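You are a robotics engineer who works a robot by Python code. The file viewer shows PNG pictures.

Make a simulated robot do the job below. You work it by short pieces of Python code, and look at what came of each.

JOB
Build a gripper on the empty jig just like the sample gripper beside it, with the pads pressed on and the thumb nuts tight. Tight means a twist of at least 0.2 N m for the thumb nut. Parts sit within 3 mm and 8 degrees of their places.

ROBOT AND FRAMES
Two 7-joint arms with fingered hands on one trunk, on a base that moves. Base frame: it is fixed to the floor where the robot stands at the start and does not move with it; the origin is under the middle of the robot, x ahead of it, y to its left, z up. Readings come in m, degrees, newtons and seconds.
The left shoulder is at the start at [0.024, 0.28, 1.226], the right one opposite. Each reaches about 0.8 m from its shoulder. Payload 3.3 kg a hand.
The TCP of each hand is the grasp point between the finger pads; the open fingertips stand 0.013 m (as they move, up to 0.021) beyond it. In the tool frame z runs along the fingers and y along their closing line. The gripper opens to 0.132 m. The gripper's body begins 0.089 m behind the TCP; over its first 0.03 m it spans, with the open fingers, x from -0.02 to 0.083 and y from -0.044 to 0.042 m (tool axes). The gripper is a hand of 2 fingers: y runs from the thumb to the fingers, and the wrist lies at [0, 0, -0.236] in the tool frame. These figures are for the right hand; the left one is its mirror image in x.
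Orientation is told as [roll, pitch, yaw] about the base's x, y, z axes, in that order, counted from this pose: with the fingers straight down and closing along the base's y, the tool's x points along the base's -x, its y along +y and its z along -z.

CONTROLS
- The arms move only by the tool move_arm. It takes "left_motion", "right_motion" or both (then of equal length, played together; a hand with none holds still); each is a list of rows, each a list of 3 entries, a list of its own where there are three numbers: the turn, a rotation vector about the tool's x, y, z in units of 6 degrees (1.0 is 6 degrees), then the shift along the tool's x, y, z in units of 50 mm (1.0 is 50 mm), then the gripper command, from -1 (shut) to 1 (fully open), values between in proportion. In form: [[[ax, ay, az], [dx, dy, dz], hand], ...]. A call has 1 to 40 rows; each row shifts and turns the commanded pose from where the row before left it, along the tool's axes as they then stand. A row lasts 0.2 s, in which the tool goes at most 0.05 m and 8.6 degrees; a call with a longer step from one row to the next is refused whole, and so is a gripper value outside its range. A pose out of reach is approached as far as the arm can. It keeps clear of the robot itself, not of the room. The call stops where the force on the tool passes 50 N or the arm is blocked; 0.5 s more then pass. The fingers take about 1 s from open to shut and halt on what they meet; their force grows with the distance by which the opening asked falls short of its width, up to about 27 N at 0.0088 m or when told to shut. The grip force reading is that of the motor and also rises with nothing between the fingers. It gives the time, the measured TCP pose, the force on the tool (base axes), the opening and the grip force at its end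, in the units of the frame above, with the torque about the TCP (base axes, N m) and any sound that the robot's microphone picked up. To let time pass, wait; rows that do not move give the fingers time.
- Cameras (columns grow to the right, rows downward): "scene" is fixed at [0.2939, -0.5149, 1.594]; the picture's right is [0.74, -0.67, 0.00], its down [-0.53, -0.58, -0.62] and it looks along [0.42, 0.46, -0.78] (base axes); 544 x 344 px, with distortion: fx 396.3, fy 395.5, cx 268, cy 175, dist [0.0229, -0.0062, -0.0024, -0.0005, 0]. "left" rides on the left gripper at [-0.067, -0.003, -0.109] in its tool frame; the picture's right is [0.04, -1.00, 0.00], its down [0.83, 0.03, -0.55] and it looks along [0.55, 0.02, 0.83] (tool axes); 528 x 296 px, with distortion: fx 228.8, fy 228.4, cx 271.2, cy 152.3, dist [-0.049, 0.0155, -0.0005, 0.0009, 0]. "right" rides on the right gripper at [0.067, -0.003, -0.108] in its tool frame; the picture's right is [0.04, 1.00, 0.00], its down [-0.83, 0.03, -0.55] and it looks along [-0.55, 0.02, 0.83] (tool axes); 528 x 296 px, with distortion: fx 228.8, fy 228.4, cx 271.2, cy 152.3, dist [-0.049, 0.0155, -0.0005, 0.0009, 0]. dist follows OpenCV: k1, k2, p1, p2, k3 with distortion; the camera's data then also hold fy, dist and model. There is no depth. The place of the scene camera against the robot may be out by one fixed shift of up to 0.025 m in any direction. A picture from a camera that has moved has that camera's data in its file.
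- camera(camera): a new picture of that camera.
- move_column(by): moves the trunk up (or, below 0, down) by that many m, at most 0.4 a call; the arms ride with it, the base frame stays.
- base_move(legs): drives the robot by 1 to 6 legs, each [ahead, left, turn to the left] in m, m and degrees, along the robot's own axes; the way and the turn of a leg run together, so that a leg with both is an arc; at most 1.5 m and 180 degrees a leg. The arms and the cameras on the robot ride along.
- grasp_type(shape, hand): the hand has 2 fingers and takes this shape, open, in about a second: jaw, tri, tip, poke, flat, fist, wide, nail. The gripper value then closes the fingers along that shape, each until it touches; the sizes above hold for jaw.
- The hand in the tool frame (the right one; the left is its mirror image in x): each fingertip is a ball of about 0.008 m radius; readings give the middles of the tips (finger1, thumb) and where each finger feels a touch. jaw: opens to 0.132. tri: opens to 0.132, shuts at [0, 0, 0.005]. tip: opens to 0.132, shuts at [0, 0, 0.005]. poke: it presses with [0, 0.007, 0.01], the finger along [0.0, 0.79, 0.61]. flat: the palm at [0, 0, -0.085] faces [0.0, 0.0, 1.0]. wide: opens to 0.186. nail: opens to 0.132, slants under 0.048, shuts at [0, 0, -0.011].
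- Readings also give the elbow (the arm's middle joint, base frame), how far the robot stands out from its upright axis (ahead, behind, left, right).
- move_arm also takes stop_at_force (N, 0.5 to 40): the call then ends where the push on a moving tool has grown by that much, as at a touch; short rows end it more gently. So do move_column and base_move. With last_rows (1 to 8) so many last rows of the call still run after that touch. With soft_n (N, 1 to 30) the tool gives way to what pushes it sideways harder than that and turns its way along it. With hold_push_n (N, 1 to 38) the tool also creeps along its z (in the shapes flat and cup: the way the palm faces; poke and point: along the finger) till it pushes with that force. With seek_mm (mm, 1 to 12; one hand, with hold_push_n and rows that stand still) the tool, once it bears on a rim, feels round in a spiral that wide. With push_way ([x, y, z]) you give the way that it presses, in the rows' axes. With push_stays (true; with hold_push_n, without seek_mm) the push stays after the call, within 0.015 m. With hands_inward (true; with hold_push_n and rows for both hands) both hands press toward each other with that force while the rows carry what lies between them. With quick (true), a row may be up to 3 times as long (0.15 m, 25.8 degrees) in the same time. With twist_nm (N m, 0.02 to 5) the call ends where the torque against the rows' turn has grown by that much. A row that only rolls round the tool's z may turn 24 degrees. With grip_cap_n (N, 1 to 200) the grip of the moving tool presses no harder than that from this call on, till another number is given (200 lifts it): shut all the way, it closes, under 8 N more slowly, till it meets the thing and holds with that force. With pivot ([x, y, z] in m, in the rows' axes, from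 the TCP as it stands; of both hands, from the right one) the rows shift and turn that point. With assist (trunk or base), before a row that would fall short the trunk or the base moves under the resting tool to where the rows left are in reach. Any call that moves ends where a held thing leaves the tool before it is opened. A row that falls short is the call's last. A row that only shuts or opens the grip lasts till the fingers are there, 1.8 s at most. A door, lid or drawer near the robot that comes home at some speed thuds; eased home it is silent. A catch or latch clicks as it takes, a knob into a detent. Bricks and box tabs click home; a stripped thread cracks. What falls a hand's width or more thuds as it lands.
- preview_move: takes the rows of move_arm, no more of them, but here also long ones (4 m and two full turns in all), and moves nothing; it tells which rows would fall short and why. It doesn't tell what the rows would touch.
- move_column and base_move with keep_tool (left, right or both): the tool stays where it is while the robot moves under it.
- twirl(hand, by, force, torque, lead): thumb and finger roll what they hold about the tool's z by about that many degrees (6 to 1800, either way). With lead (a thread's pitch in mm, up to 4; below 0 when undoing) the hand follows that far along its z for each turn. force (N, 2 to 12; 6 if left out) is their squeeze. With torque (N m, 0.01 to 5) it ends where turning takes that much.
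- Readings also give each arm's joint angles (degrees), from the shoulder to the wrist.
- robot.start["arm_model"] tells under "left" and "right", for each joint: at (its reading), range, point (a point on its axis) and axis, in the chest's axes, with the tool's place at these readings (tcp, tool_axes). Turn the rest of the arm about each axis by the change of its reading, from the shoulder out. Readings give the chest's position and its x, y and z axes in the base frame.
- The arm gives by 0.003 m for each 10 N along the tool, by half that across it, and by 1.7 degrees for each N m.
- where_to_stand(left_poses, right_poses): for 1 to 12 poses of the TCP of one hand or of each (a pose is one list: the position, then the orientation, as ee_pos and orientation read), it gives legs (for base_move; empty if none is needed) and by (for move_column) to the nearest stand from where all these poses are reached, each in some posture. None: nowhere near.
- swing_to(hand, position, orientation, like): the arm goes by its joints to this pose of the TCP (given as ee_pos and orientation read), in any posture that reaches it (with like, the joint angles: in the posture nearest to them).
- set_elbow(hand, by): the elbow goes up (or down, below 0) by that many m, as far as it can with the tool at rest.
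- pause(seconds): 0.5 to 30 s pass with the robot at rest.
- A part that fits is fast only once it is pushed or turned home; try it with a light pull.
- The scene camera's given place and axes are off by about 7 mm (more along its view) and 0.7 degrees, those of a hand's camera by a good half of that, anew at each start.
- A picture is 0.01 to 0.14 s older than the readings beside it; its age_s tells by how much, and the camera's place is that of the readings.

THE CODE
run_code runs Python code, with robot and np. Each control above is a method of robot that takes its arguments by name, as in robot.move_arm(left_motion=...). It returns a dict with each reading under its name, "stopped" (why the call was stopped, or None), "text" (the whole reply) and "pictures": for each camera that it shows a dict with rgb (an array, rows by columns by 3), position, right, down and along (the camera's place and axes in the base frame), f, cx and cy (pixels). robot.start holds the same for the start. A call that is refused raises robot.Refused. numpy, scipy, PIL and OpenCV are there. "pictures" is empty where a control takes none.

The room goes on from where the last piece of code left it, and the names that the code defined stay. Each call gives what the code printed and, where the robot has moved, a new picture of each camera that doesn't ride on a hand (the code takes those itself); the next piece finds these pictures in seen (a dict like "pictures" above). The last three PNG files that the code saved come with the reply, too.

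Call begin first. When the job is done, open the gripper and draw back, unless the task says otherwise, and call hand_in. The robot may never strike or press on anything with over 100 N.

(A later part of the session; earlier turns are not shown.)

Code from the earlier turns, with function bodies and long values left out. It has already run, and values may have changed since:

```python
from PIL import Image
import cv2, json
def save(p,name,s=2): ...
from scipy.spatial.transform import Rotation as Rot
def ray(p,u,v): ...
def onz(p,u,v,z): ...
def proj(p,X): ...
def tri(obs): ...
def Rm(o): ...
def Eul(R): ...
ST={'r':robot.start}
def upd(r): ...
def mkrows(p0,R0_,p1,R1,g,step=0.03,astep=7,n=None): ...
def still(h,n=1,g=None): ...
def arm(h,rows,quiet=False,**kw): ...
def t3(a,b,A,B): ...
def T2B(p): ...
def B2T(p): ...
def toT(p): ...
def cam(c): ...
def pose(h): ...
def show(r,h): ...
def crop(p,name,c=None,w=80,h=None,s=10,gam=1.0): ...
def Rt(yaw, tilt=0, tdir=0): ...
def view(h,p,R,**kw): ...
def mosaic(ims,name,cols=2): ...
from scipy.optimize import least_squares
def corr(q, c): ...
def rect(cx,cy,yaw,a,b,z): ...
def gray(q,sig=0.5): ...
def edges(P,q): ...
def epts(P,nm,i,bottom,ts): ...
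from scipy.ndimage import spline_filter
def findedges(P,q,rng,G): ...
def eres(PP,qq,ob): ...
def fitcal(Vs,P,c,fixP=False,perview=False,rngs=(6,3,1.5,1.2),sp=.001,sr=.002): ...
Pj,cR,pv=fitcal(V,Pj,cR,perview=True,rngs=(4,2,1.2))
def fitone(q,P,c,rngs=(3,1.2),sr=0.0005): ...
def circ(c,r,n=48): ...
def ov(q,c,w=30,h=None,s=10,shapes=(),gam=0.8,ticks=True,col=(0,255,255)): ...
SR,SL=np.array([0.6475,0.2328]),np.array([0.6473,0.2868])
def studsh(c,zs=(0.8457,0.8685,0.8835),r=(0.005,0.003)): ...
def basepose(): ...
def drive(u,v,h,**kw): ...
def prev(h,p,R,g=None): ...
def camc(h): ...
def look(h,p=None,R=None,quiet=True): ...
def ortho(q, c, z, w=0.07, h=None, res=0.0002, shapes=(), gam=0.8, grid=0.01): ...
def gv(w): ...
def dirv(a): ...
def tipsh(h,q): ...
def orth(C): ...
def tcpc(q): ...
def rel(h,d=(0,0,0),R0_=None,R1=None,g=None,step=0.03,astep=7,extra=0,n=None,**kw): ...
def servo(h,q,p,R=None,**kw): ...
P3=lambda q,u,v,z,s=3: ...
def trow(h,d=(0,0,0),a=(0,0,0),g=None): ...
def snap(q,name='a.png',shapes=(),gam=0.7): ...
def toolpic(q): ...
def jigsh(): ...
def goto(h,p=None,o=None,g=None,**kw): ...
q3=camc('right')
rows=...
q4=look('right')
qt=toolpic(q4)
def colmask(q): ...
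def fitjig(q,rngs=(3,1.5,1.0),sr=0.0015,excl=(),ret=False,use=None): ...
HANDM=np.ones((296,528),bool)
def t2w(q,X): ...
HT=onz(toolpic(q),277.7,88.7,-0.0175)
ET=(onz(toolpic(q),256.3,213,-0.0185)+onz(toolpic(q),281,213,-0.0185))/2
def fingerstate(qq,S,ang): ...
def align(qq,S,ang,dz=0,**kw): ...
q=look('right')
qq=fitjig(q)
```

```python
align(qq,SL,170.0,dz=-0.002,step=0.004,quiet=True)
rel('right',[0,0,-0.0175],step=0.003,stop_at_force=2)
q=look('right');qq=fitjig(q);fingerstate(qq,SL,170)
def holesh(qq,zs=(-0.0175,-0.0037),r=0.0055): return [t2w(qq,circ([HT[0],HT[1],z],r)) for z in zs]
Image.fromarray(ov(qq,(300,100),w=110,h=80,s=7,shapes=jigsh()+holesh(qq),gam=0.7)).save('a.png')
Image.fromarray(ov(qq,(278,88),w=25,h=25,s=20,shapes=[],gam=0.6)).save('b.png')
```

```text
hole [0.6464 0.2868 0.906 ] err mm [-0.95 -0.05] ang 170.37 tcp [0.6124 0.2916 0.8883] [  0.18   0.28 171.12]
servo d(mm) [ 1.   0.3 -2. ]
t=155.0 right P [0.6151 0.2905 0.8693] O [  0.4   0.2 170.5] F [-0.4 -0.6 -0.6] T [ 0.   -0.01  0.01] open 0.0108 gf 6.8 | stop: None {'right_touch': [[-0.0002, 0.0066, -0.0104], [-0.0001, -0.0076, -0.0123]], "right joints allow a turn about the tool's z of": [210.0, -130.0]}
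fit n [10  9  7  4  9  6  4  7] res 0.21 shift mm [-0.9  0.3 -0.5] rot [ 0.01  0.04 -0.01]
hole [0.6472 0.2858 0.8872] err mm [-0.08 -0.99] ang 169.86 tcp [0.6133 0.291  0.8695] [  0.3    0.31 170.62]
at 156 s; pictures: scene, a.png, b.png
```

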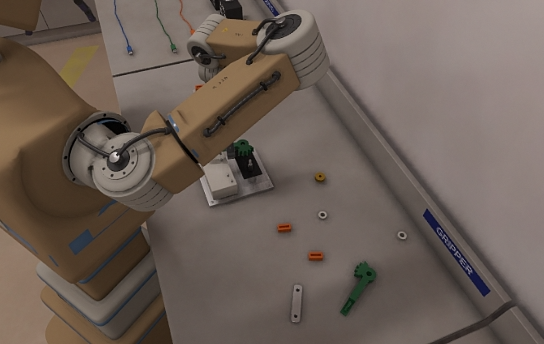

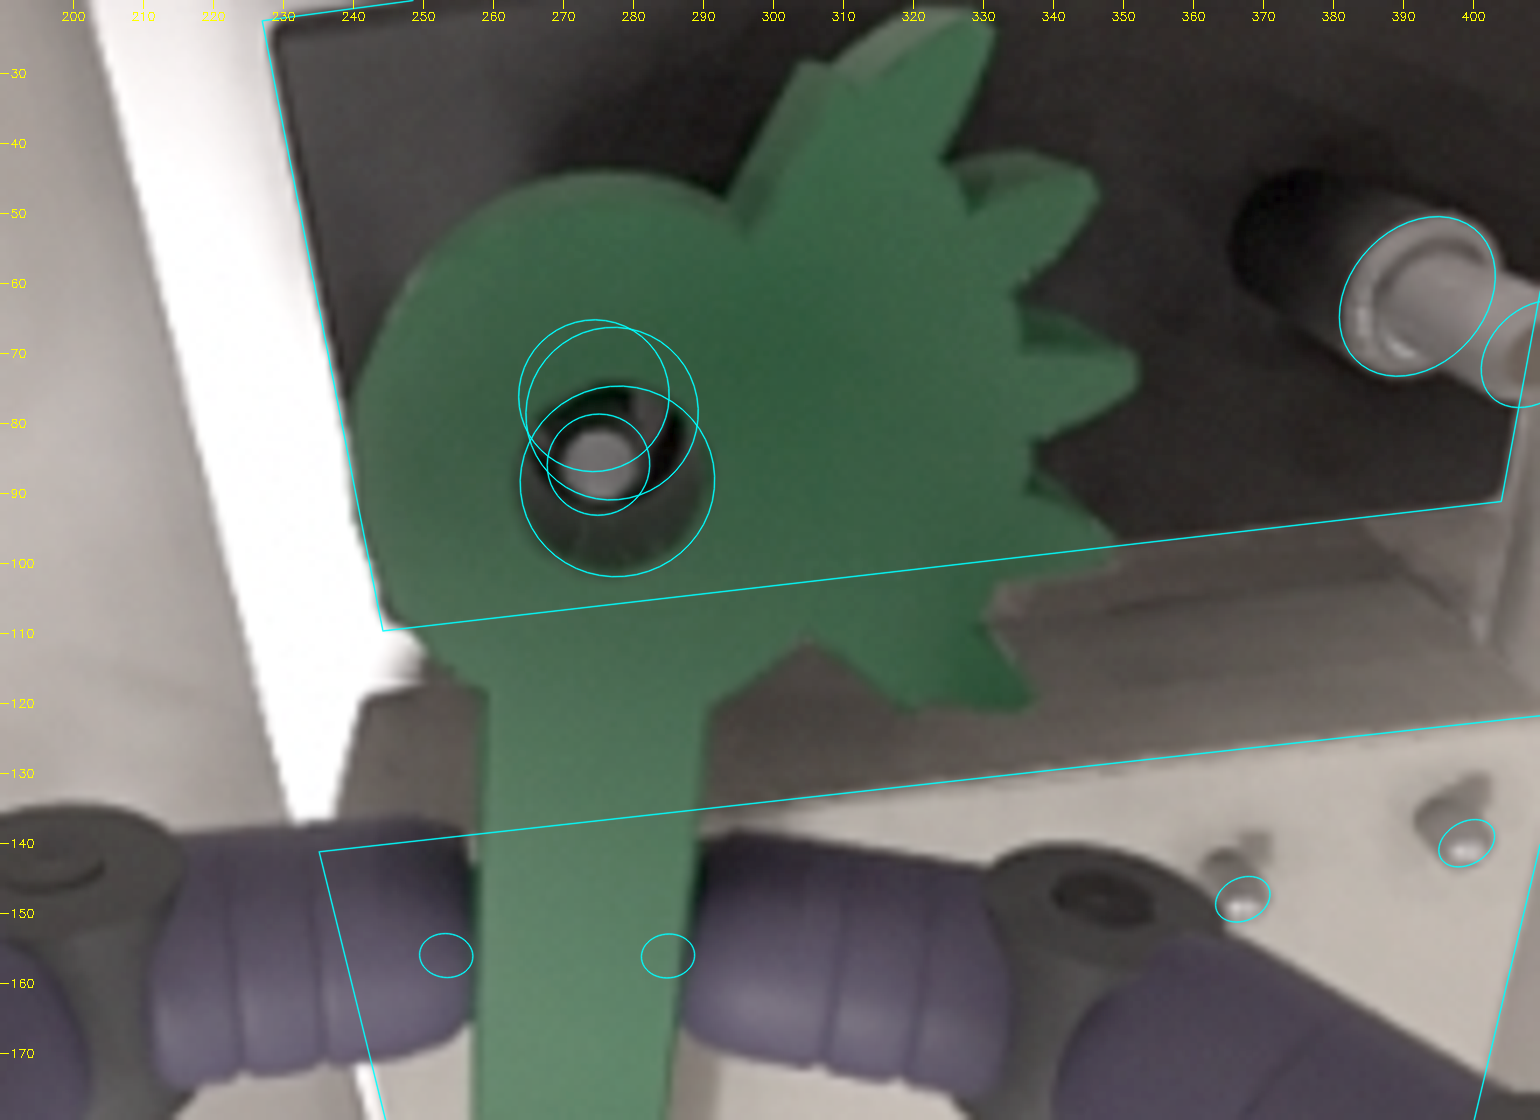

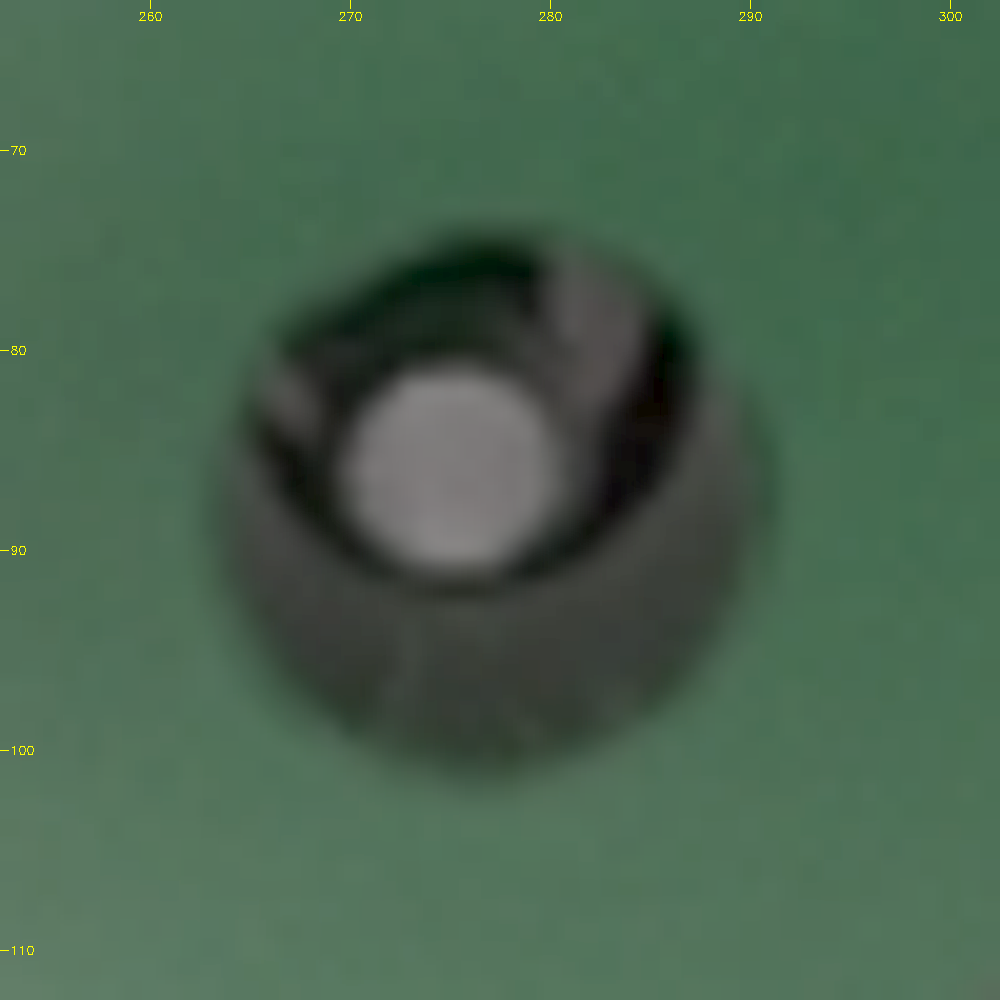

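```python
HT=onz(toolpic(q),277.0,88.3,-0.0175)
align(qq,SL,170.0,dz=-0.001,step=0.004,quiet=True)
q=look('right');qq=fitjig(q);fingerstate(qq,SL,170)
r=rel('right',[0,0,-0.012],step=0.001,stop_at_force=1.5)
q=look('right');qq=fitjig(q);fingerstate(qq,SL,170);show(ST['r'],'right')
Image.fromarray(ov(qq,(300,130),w=130,h=120,s=5,shapes=jigsh()+holesh(qq),gam=0.7)).save('a.png')
```

```text
hole [0.6474 0.2861 0.8872] err mm [ 0.12 -0.74] ang 170.09 tcp [0.6133 0.291  0.8695] [  0.3    0.31 170.62]
servo d(mm) [-0.1  0.8 -1. ]
fit n [10  8  7  4  9  5  4  7] res 0.18 shift mm [-0.3  0.5 -0.3] rot [ 0.02  0.03 -0.01]
hole [0.6474 0.2874 0.8856] err mm [0.08 0.65] ang 170.06 tcp [0.6133 0.2924 0.868 ] [  0.31   0.2  170.59]
t=159.2 right P [0.6151 0.293  0.8553] O [  0.3   0.2 170.5] F [-0.6 -0.3 -0.5] T [-0.02 -0.02 -0.01] open 0.0108 gf 5.8 | stop: None {'right_touch': [[0.0002, 0.0059, -0.0113], [0.0002, -0.0075, -0.0115]], "right joints allow a turn about the tool's z of": [210.0, -130.0]}
fit n [11 10  8  6  7  1  5  9] res 0.18 shift mm [-0.1  0.4 -1.9] rot [ 0.09  0.1  -0.  ]
hole [0.6482 0.2871 0.8734] err mm [0.94 0.33] ang 170.06 tcp [0.6141 0.292  0.8557] [  0.41   0.29 170.58]
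t=159.7 right P [0.6151 0.293  0.8553] O [  0.3   0.2 170.5] F [-0.2 -0.5 -0.5] T [ 0.01 -0.03 -0.01] open 0.0108 gf 6.0 | stop: None {'left_mean force': [0.31, -0.43, 0.04], 'right_mean force': [-0.24, -0.08, 0.0], 'right_touch': [[-0.0001, 0.0055, -0.0116], [0.0001, -0.0078, -0.0119]]}
at 160 s; pictures: scene, a.png
```

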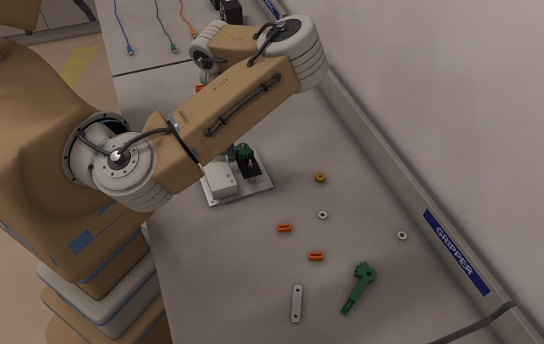

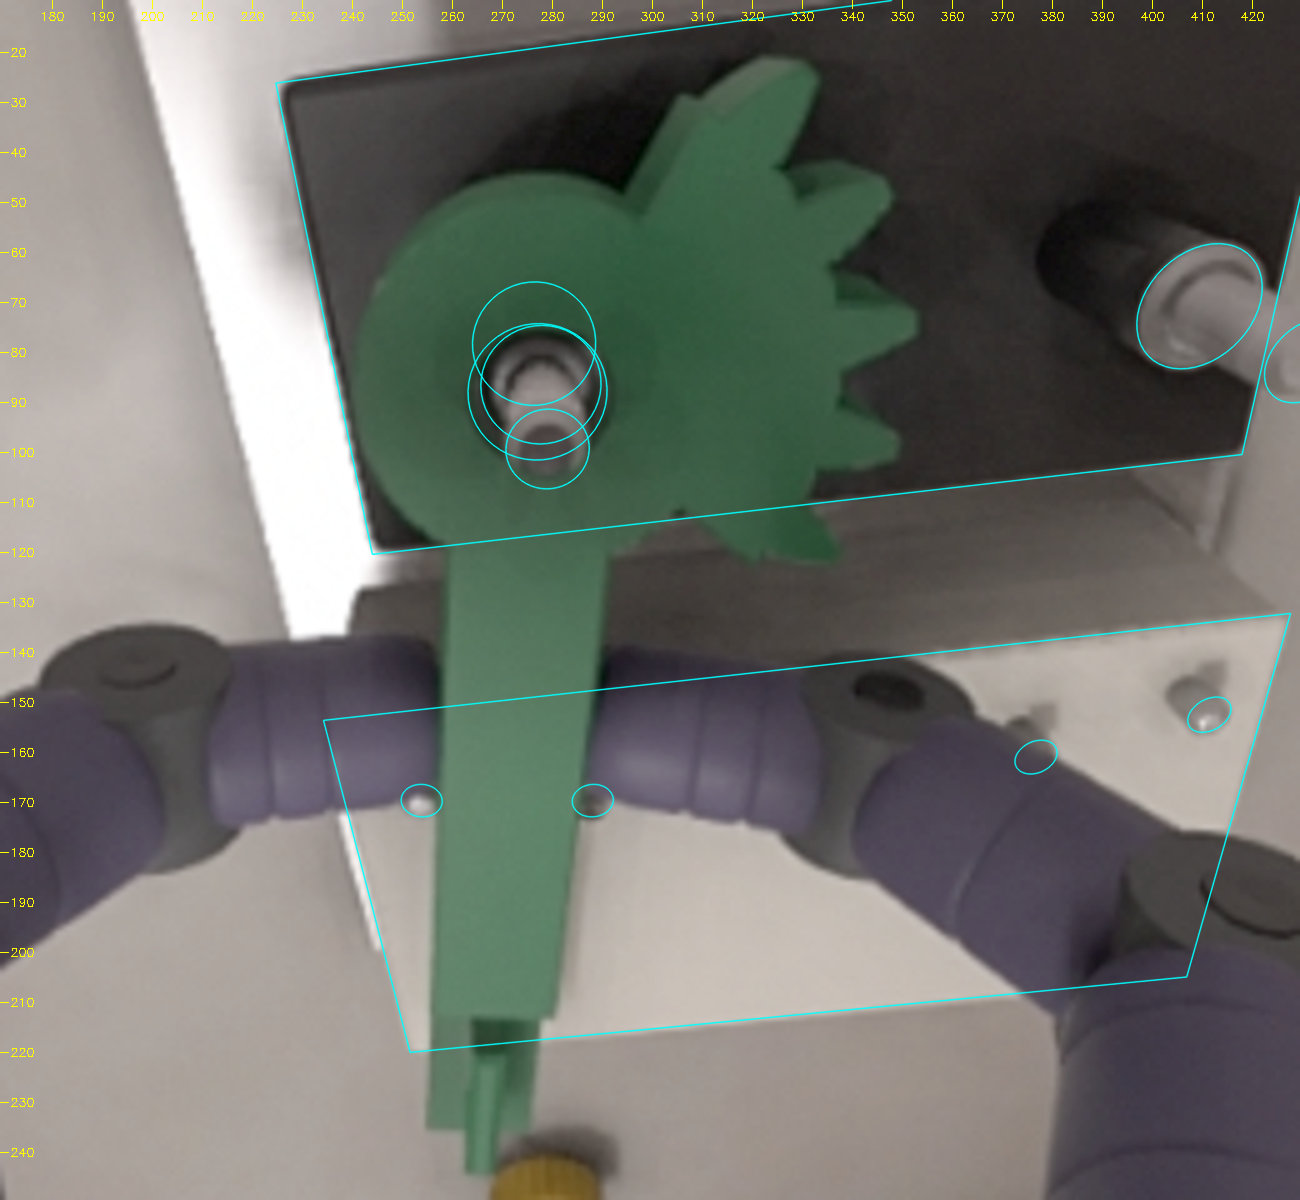

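```python
rel('right',[-0.0005,-0.0002,-0.001],quiet=True)
r=rel('right',[0,0,-0.016],step=0.001,stop_at_force=2)
q=look('right');qq=fitjig(q);fingerstate(qq,SL,170);show(ST['r'],'right')
Image.fromarray(ov(qq,(300,130),w=130,h=120,s=5,shapes=jigsh()+holesh(qq),gam=0.7)).save('a.png')
```

```text
t=161.9 right P [0.6135 0.2888 0.8498] O [  0.2   0.3 170.5] F [ 0.9  0.5 -0.2] T [-0.    0.03  0.03] open 0.0108 gf 5.4 | stop: stopped in row 6 (right hand): the force on the tool changed by as much as was asked; the commanded pose now lies on the row's line, as far along as the tool got {'right_touch': [[-0.0002, 0.0061, -0.0113], [-0.0005, -0.0078, -0.0118]], "right joints allow a turn about the tool's z of": [210.0, -130.0], 'stopped in row 6 (right hand)': "the force on the tool changed by as much as was asked; the commanded pose now lies on the row's line, as far along as the tool got"}
fit n [10  8 10  6  6  1 11  8] res 0.19 shift mm [ 1.1 -0.1 -1.1] rot [ 0.09  0.08 -0.03]
hole [0.6471 0.2858 0.8685] err mm [-0.24 -0.96] ang 170.17 tcp [0.613  0.2907 0.8508] [  0.35   0.3  170.69]
t=162.4 right P [0.6135 0.2888 0.8497] O [  0.3   0.3 170.5] F [ 1.   0.3 -0.2] T [-0.    0.03  0.02] open 0.0108 gf 6.2 | stop: None {'left_mean force': [-0.16, 0.07, -0.06], 'right_mean force': [0.89, -0.01, -0.17], 'right_touch': [[-0.0002, 0.0064, -0.0105], [0.0007, -0.0082, -0.0122]]}
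at 162 s; pictures: scene, a.png
```

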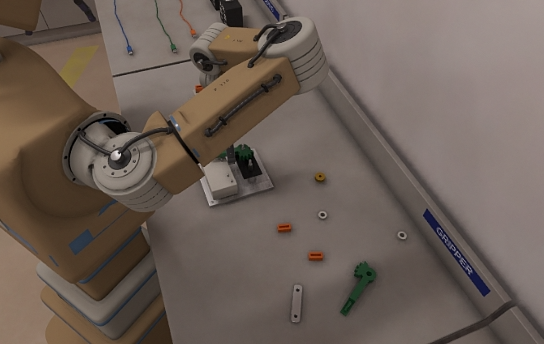

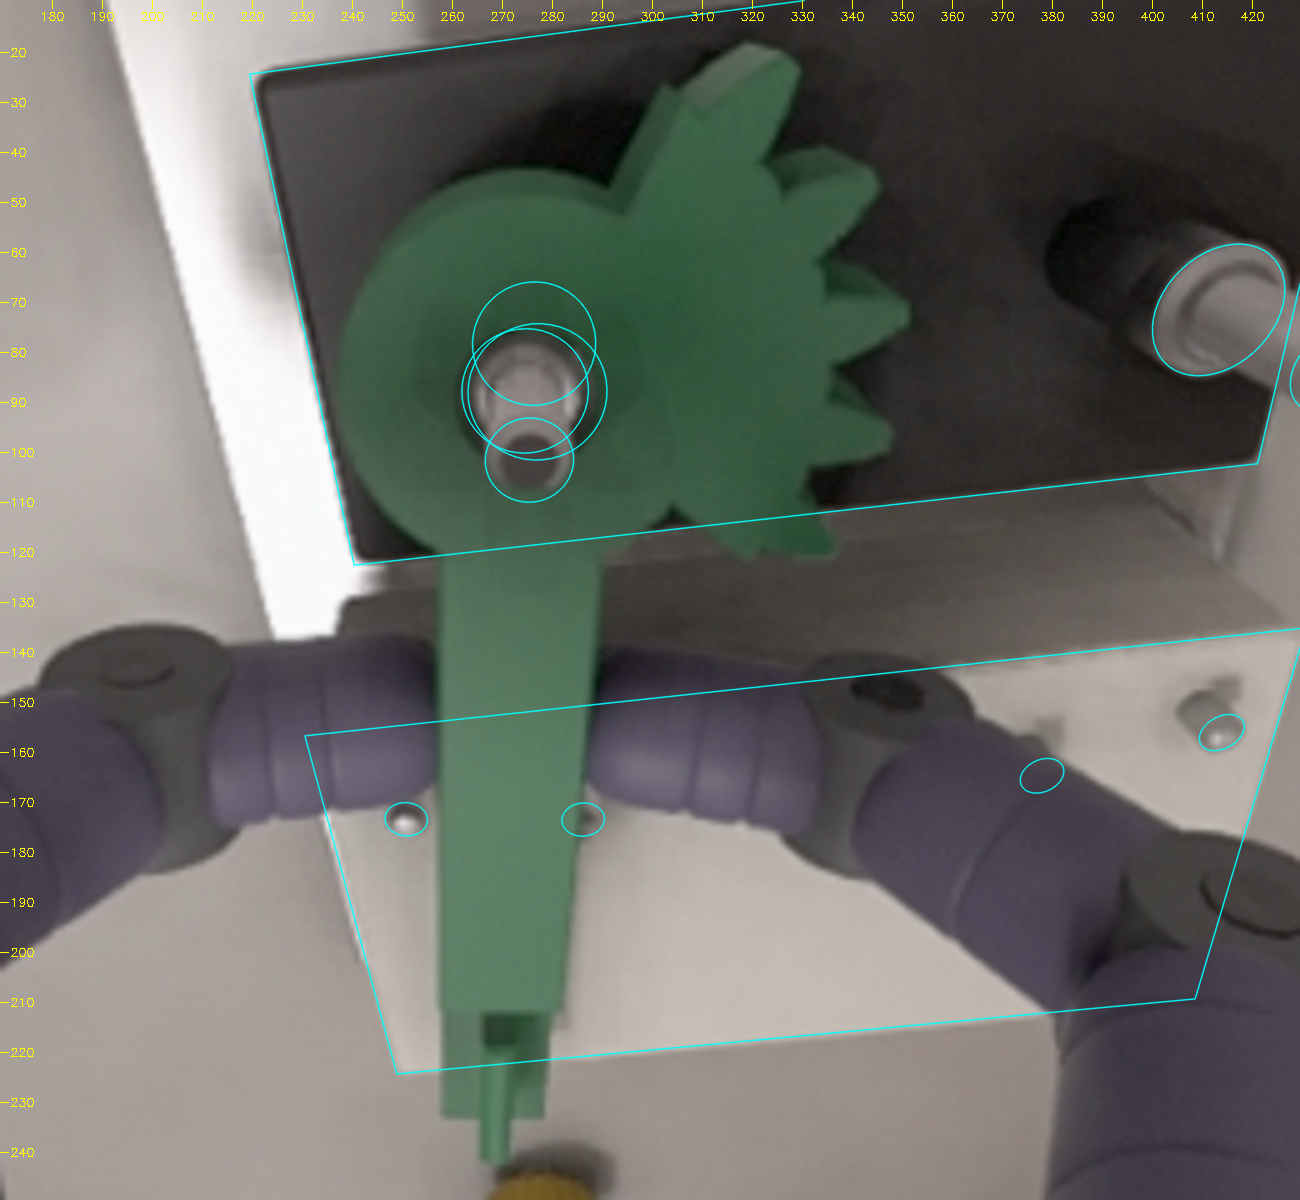

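```python
rel('right',[0.0004,0.0012,0],quiet=True)
q=look('right');qq=fitjig(q);fingerstate(qq,SL,170);show(ST['r'],'right')
A_=ov(qq,(290,150),w=75,h=105,s=5,shapes=jigsh(),gam=0.7)
r=rel('right',[0,0,-0.011],step=0.001,stop_at_force=2.5)
q=look('right');qq=fitjig(q);fingerstate(qq,SL,170);show(ST['r'],'right')
mosaic([A_,ov(qq,(290,150),w=75,h=105,s=5,shapes=jigsh(),gam=0.7)],'m.png')
```

```text
fit n [10  8 10  6  6  1 11  8] res 0.2 shift mm [ 1.1 -0.1 -1.1] rot [ 0.1   0.07 -0.03]
hole [0.6471 0.2858 0.8685] err mm [-0.22 -0.97] ang 170.16 tcp [0.613  0.2907 0.8508] [  0.34   0.31 170.69]
t=163.2 right P [0.6135 0.2888 0.8498] O [  0.3   0.3 170.5] F [ 0.3  0.8 -0.1] T [ 0.01  0.01 -0.01] open 0.0108 gf 6.3 | stop: None {'left_mean force': [-0.23, 0.17, 0.25], 'right_mean force': [0.71, -0.25, 0.01], 'right_touch': [[-0.0003, 0.0065, -0.011], [0.0005, -0.0076, -0.0122]]}
t=165.3 right P [0.6136 0.2913 0.846 ] O [  0.3   0.4 170.5] F [ 0.7 -2.1 -1.7] T [ 0.02  0.02 -0.01] open 0.0109 gf 5.6 | stop: stopped in row 8 (right hand): the force on the tool changed by as much as was asked; the commanded pose now lies on the row's line, as far along as the tool got {'right_touch': [[-0.0001, 0.0068, -0.0109], [0.0002, -0.0079, -0.012]], "right joints allow a turn about the tool's z of": [210.0, -130.0], 'stopped in row 8 (right hand)': "the force on the tool changed by as much as was asked; the commanded pose now lies on the row's line, as far along as the tool got"}
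fit n [10  9 14  7  6  1 12  9] res 0.23 shift mm [-0.5  0.7 -1.4] rot [ 0.18  0.31 -0.  ]
hole [0.6474 0.2873 0.8637] err mm [0.12 0.52] ang 170.18 tcp [0.6133 0.2921 0.846 ] [  0.36   0.37 170.7 ]
t=165.8 right P [0.6135 0.2913 0.846 ] O [  0.2   0.3 170.5] F [ 1.7 -1.7 -1.5] T [0.01 0.04 0.02] open 0.0107 gf 6.2 | stop: None {'left_mean force': [-0.51, -0.01, -0.05], 'right_mean force': [0.76, -2.12, -1.13], 'right_touch': [[0.0002, 0.0058, -0.0108], [0.0, -0.0078, -0.0125]]}
at 166 s; pictures: scene, m.png
```

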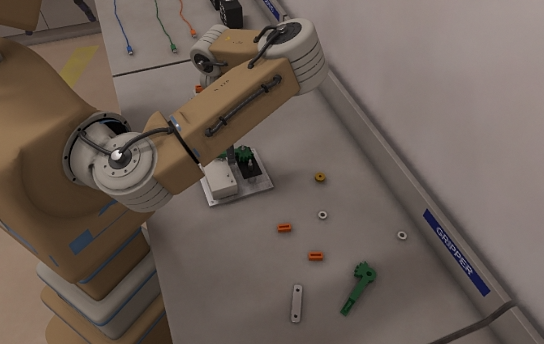

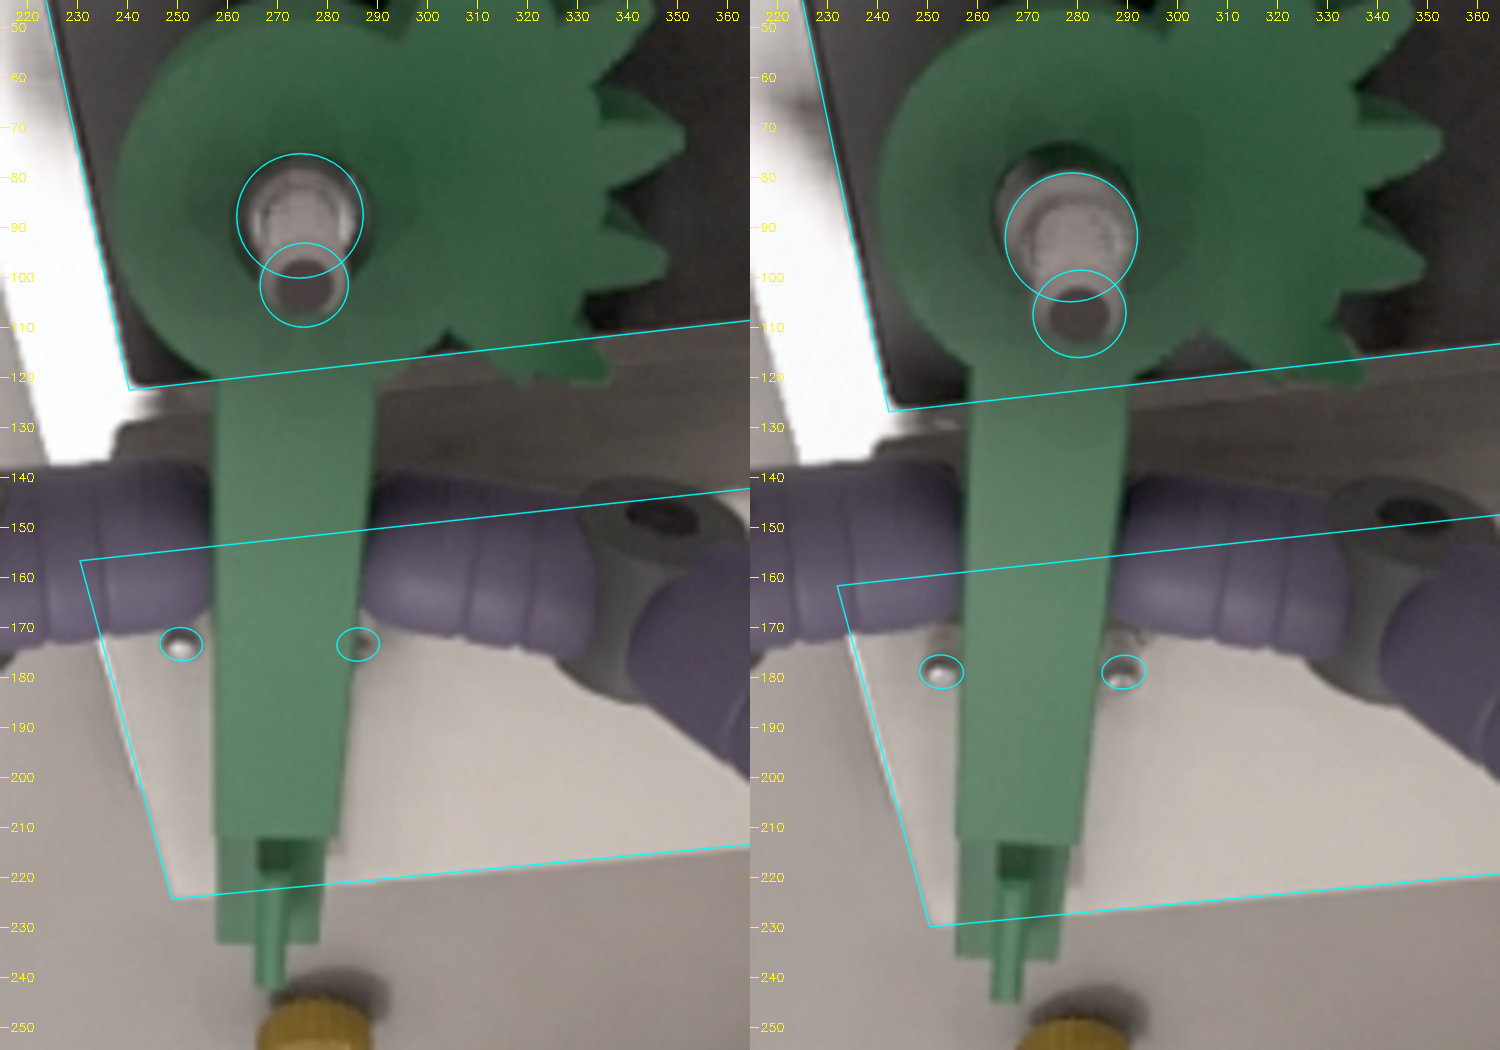

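```python
r=rel('right',[0.0001,-0.0005,-0.007],step=0.001,stop_at_force=3)
q=look('right');qq=fitjig(q);fingerstate(qq,SL,170);show(ST['r'],'right')
A_=ov(qq,(290,150),w=75,h=105,s=5,shapes=jigsh(),gam=0.7)
mosaic([A_],'m.png',1)
```

```text
t=168.3 right P [0.615  0.2912 0.8405] O [  0.2   0.4 170.5] F [-0.5 -0.1  1.3] T [ 0.03 -0.01 -0.01] open 0.0106 gf 6.2 | stop: stopped in row 8 (right hand): the force on the tool changed by as much as was asked; the commanded pose now lies on the row's line, as far along as the tool got {'right_touch': [[-0.0001, 0.0063, -0.0122], [-0.0011, -0.0082, -0.0125]], "right joints allow a turn about the tool's z of": [210.0, -130.0], 'stopped in row 8 (right hand)': "the force on the tool changed by as much as was asked; the commanded pose now lies on the row's line, as far along as the tool got"}
fit n [10  9 14  8  5  2 13  9] res 0.22 shift mm [ 0.   0.5 -0.6] rot [ 0.06  0.11 -0.01]
hole [0.6475 0.2874 0.8589] err mm [0.24 0.62] ang 170.1 tcp [0.6135 0.2923 0.8412] [  0.34   0.36 170.63]
t=168.8 right P [0.615  0.2912 0.8405] O [  0.2   0.4 170.5] F [-0.7 -1.8  1.8] T [-0.01  0.02  0.  ] open 0.0106 gf 5.7 | stop: None {'left_mean force': [-0.04, -0.07, 0.09], 'right_mean force': [-0.8, -0.86, 1.85], 'right_touch': [[-0.0002, 0.0064, -0.0124], [0.0003, -0.0081, -0.0121]]}
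at 169 s; pictures: scene, m.png
```

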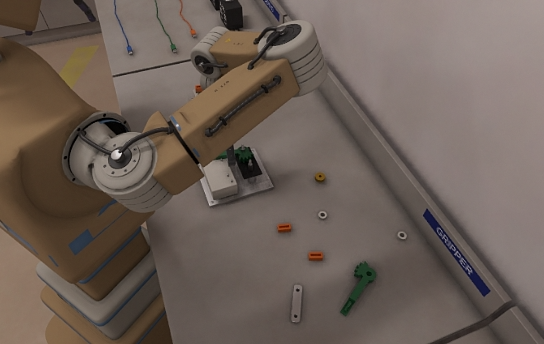

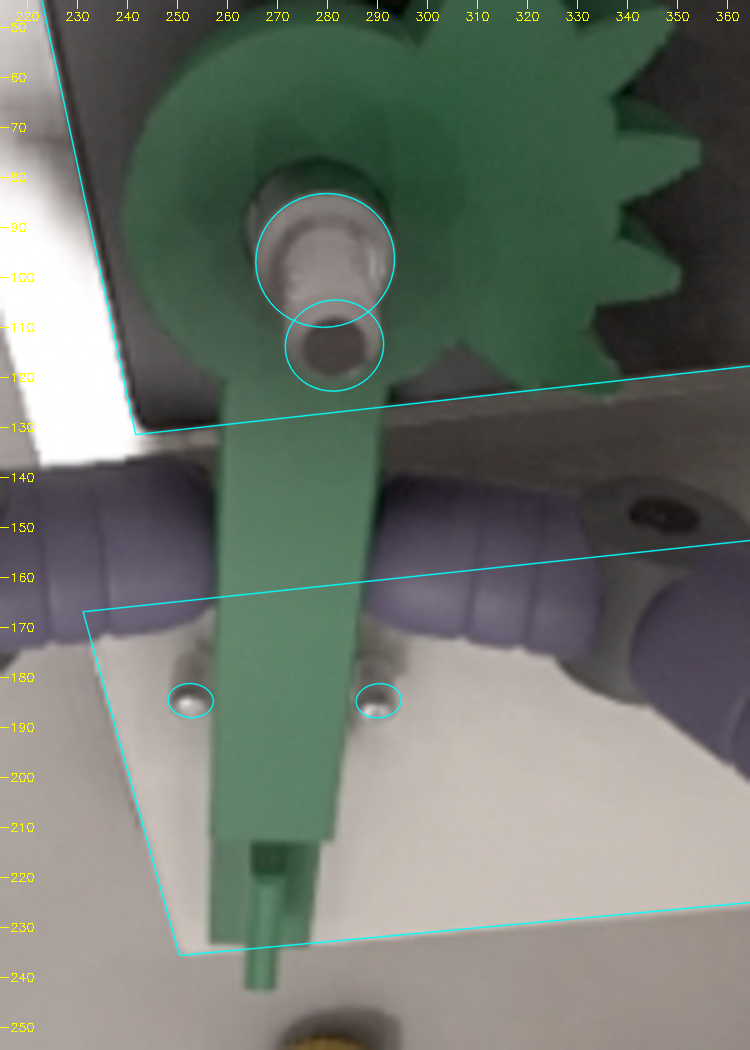

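```python
arm('right',still('right',1,gv(0.016))+still('right',1,gv(0.02))+still('right',2,gv(0.026)))
rel('right',[0,0,0.015],step=0.004,quiet=True)
rel('right',[0,0,0.05],step=0.015)
q=look('right');qq=fitjig(q);snap(qq,'a.png')
Image.fromarray(ortho(qq,[0.61,0.26],0.859,w=0.07,h=0.07,res=0.00015,shapes=[circ([*SL,0.859],0.015),[[*SL,0.859],np.r_[SL,0.859]+dirv(170)*0.1]])).save('b.png')
QF2=qq
```

```text
t=170.8 right P [0.6152 0.2913 0.84  ] O [  0.3   0.4 170.5] F [ 0.3 -0.6 -0.4] T [-0.02 -0.03  0.03] open 0.0249 gf 0.1 | stop: None {'left_mean force': [0.01, 0.13, -0.05], 'right_mean force': [-0.32, -0.3, 0.44], "right joints allow a turn about the tool's z of": [210.0, -130.0]}
t=173.2 right P [0.6142 0.2912 0.9043] O [  0.2   0.3 170.6] F [-0.8 -0.3  0.8] T [ 0.01 -0.02  0.02] open 0.0249 gf 0.1 | stop: None {"right joints allow a turn about the tool's z of": [210.0, -130.0]}
fit n [13  9 14  7 10 11  2  4] res 0.14 shift mm [-0.5  0.1 -0.5] rot [ 0.    0.16 -0.01]
at 174 s; pictures: scene, a.png, b.png
```

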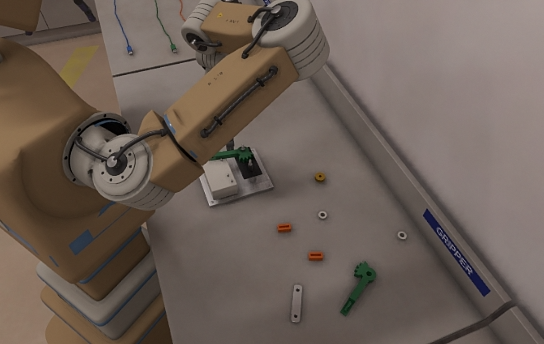

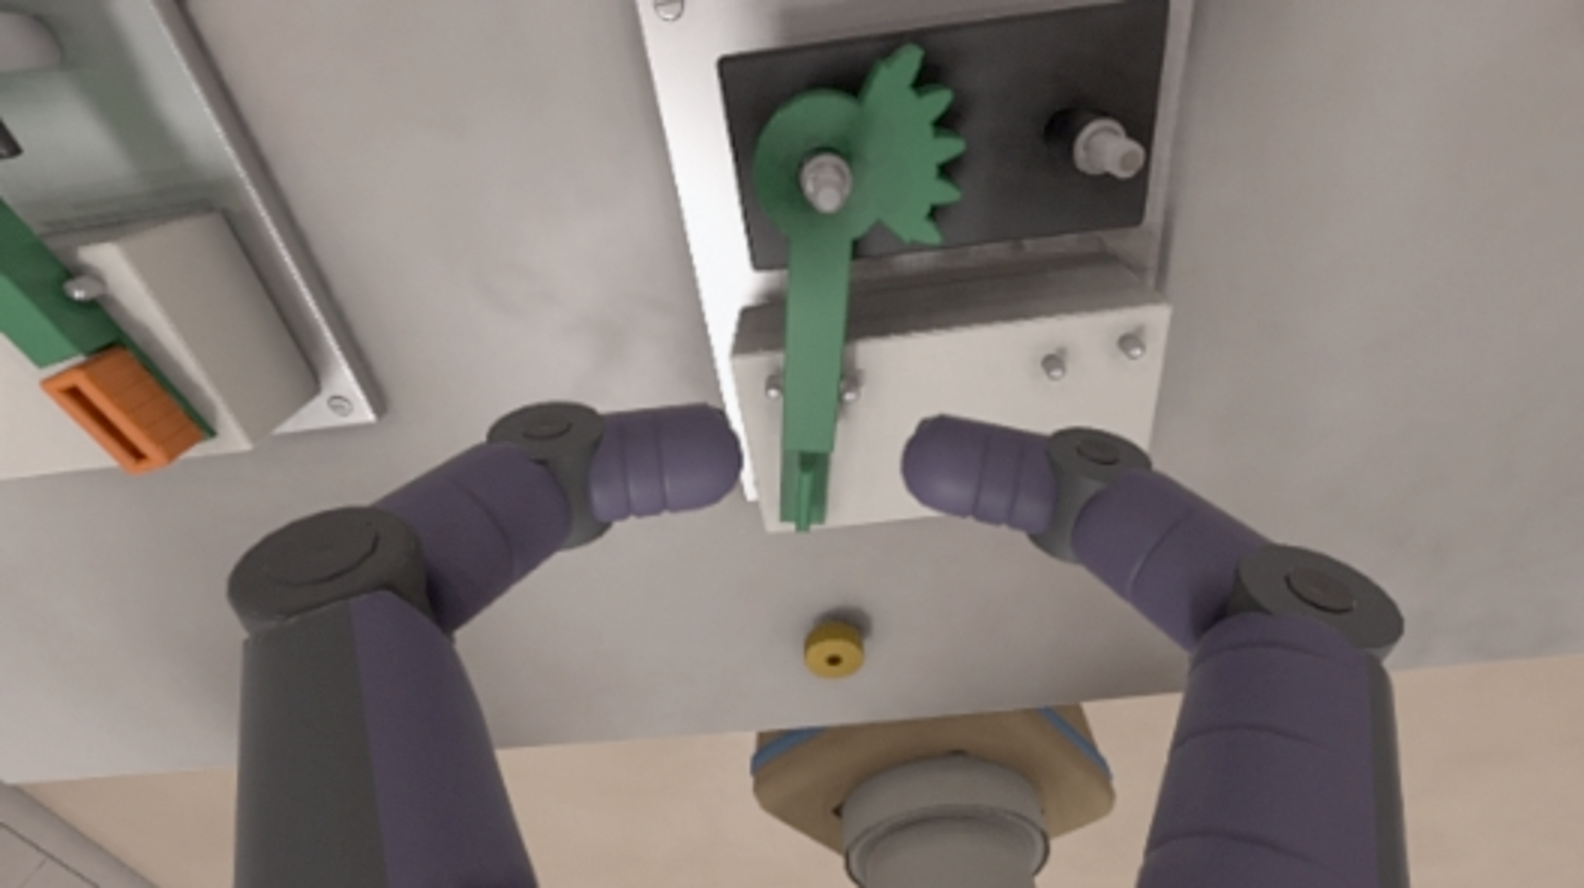

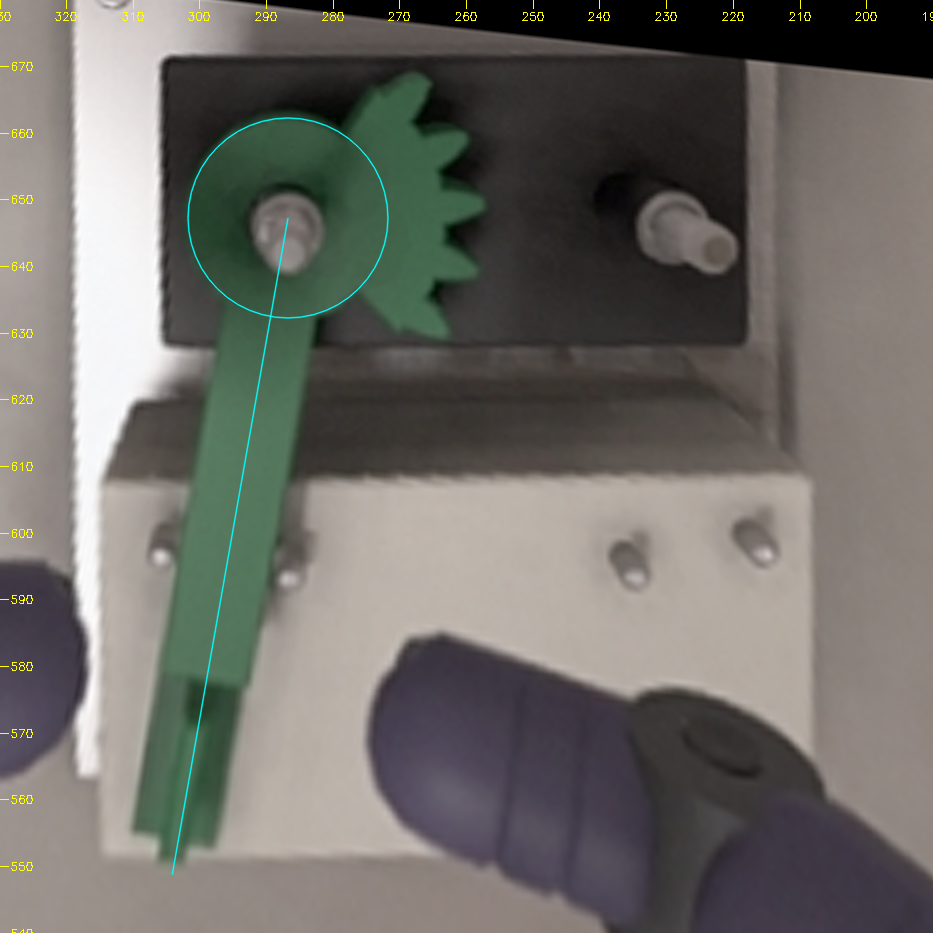

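```python
goto('right',[0.70,0.22,0.93],Rt(180),quiet=True)
print(prev('right',[0.765,-0.11,0.88],Rt(225)))
drive(0.24,0.14,20)
show(ST['r'],'right')
print(prev('right',[0.765,-0.11,0.88],Rt(225)))
print(prev('right',[0.765,-0.11,0.798],Rt(225)))
```

```text
right hand would fall short: row 5, 6, 7, 8 (row 5: joint 3, 5 at its end (1 is at the shoulder); short by 0.021 m and 3.0 degrees; another posture of the arm reaches the last pose; with assist the robot looks for a place from which the rows are in reach)
right fingertips at the last pose, as now bent (base frame): [[0.68, -0.401, 0.892], [0.663, -0.363, 0.892]]
base [ 0.239  0.133 20.3  ] None {}
t=177.5 right P [ 0.6796 -0.0125  0.9282] O [ -0.1  -0.2 165.2] F [ 0.1 -0.2  0.1] T [ 0.02  0.01 -0.02] open 0.0249 gf 0.1 | stop: None {}
every row is in reach
right fingertips at the last pose, as now bent (base frame): [[0.682, -0.399, 0.89], [0.664, -0.359, 0.89]]
every row is in reach
right fingertips at the last pose, as now bent (base frame): [[0.682, -0.399, 0.808], [0.665, -0.359, 0.808]]
at 178 s; pictures: scene
```

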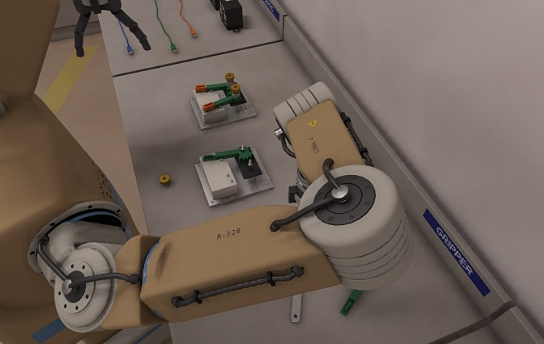

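```python
q=look('right',[0.765,-0.11,0.85],Rt(215),quiet=False);snap(q)
print(ST['r']['right_joint angles'])
```

```text
t=179.6 right P [ 0.7656 -0.1097  0.8489] O [   0.3   -0.3 -145. ] F [-0.6 -0.2  0. ] T [0.02 0.02 0.  ] open 0.0249 gf 0.0 | stop: None {"right joints allow a turn about the tool's z of": [330.0, -20.0]}
[118.4, 47.7, -132.7, 92.8, -66.5, 15.8, -152.8]
at 180 s; pictures: scene, a.png
```

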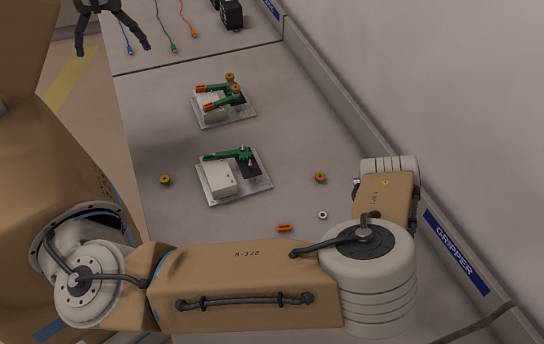

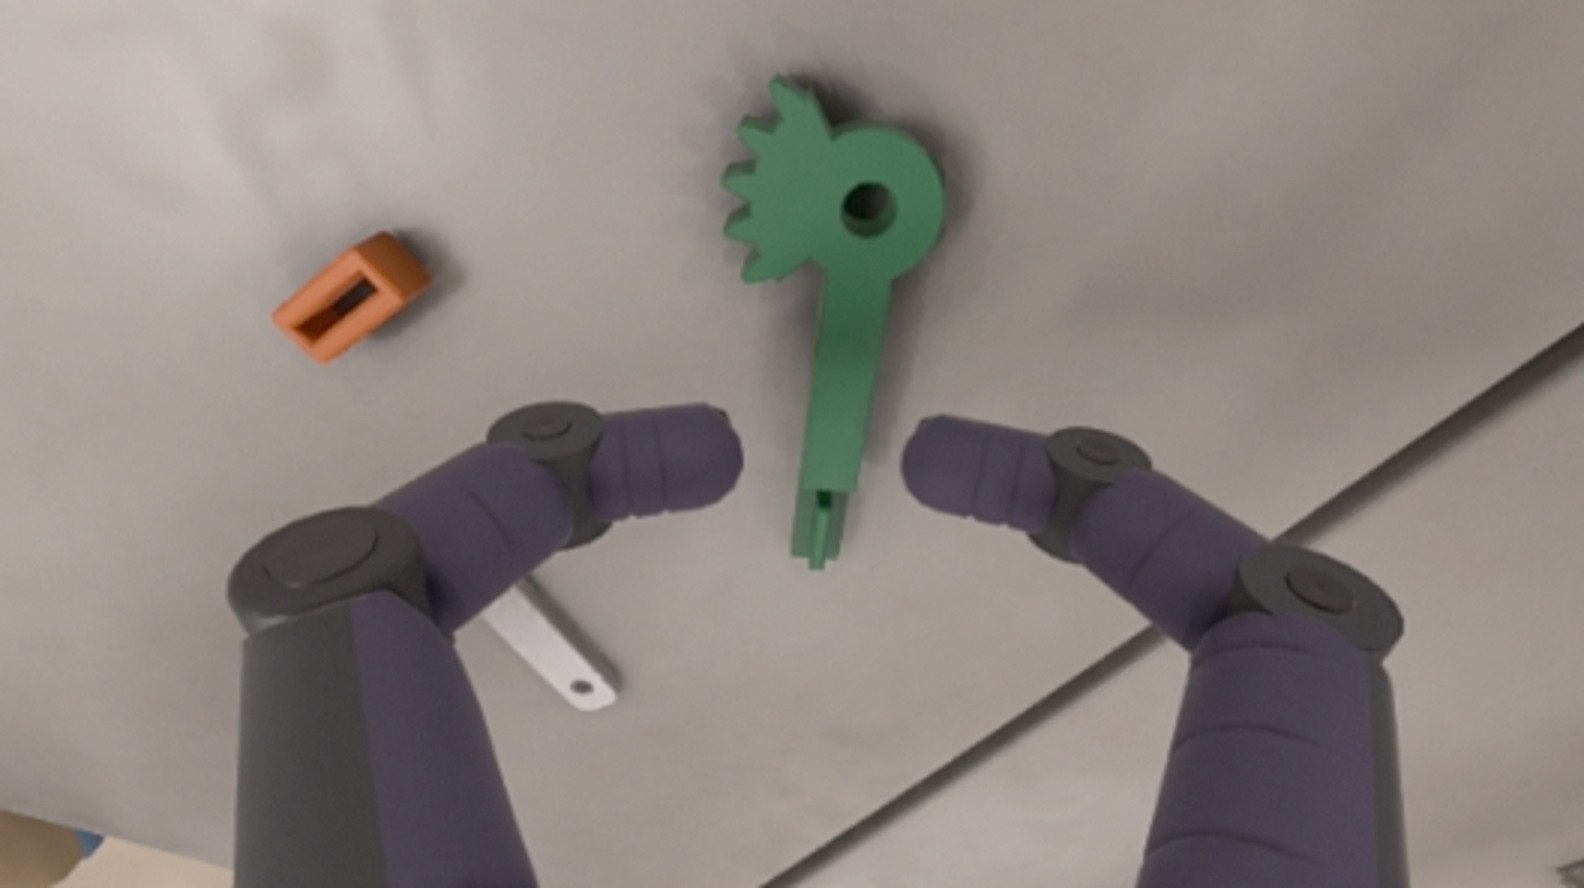

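```python
hole=P3(q,868,210,0.8155);end=(P3(q,804,488,0.8155)+P3(q,856,491,0.8155))/2
a1=np.degrees(np.arctan2(*(end-hole)[1::-1]))%360;print(hole,end,np.linalg.norm(end-hole),a1)
G1=hole+dirv(a1)*0.033
servo('right',q,[G1[0],G1[1],0.815],Rt(a1),step=0.012)
q=look('right');snap(q);print(tcpc(q)[0],q['tp'])
```

```text
[ 0.7947 -0.097   0.8155] [ 0.7356 -0.1338  0.8155] 0.06967211780117899 211.92317024948517
servo d(mm) [  0.8  -7.2 -35.1]
t=181.7 right P [ 0.7669 -0.1148  0.813 ] O [  -0.2   -0.2 -147.9] F [0.2 0.6 0.1] T [ 0.03  0.02 -0.03] open 0.0249 gf 0.0 | stop: None {"right joints allow a turn about the tool's z of": [330.0, -20.0]}
[ 0.765  -0.1134  0.814 ] [ 0.7669 -0.1146  0.813 ]
at 182 s; pictures: scene, a.png
```

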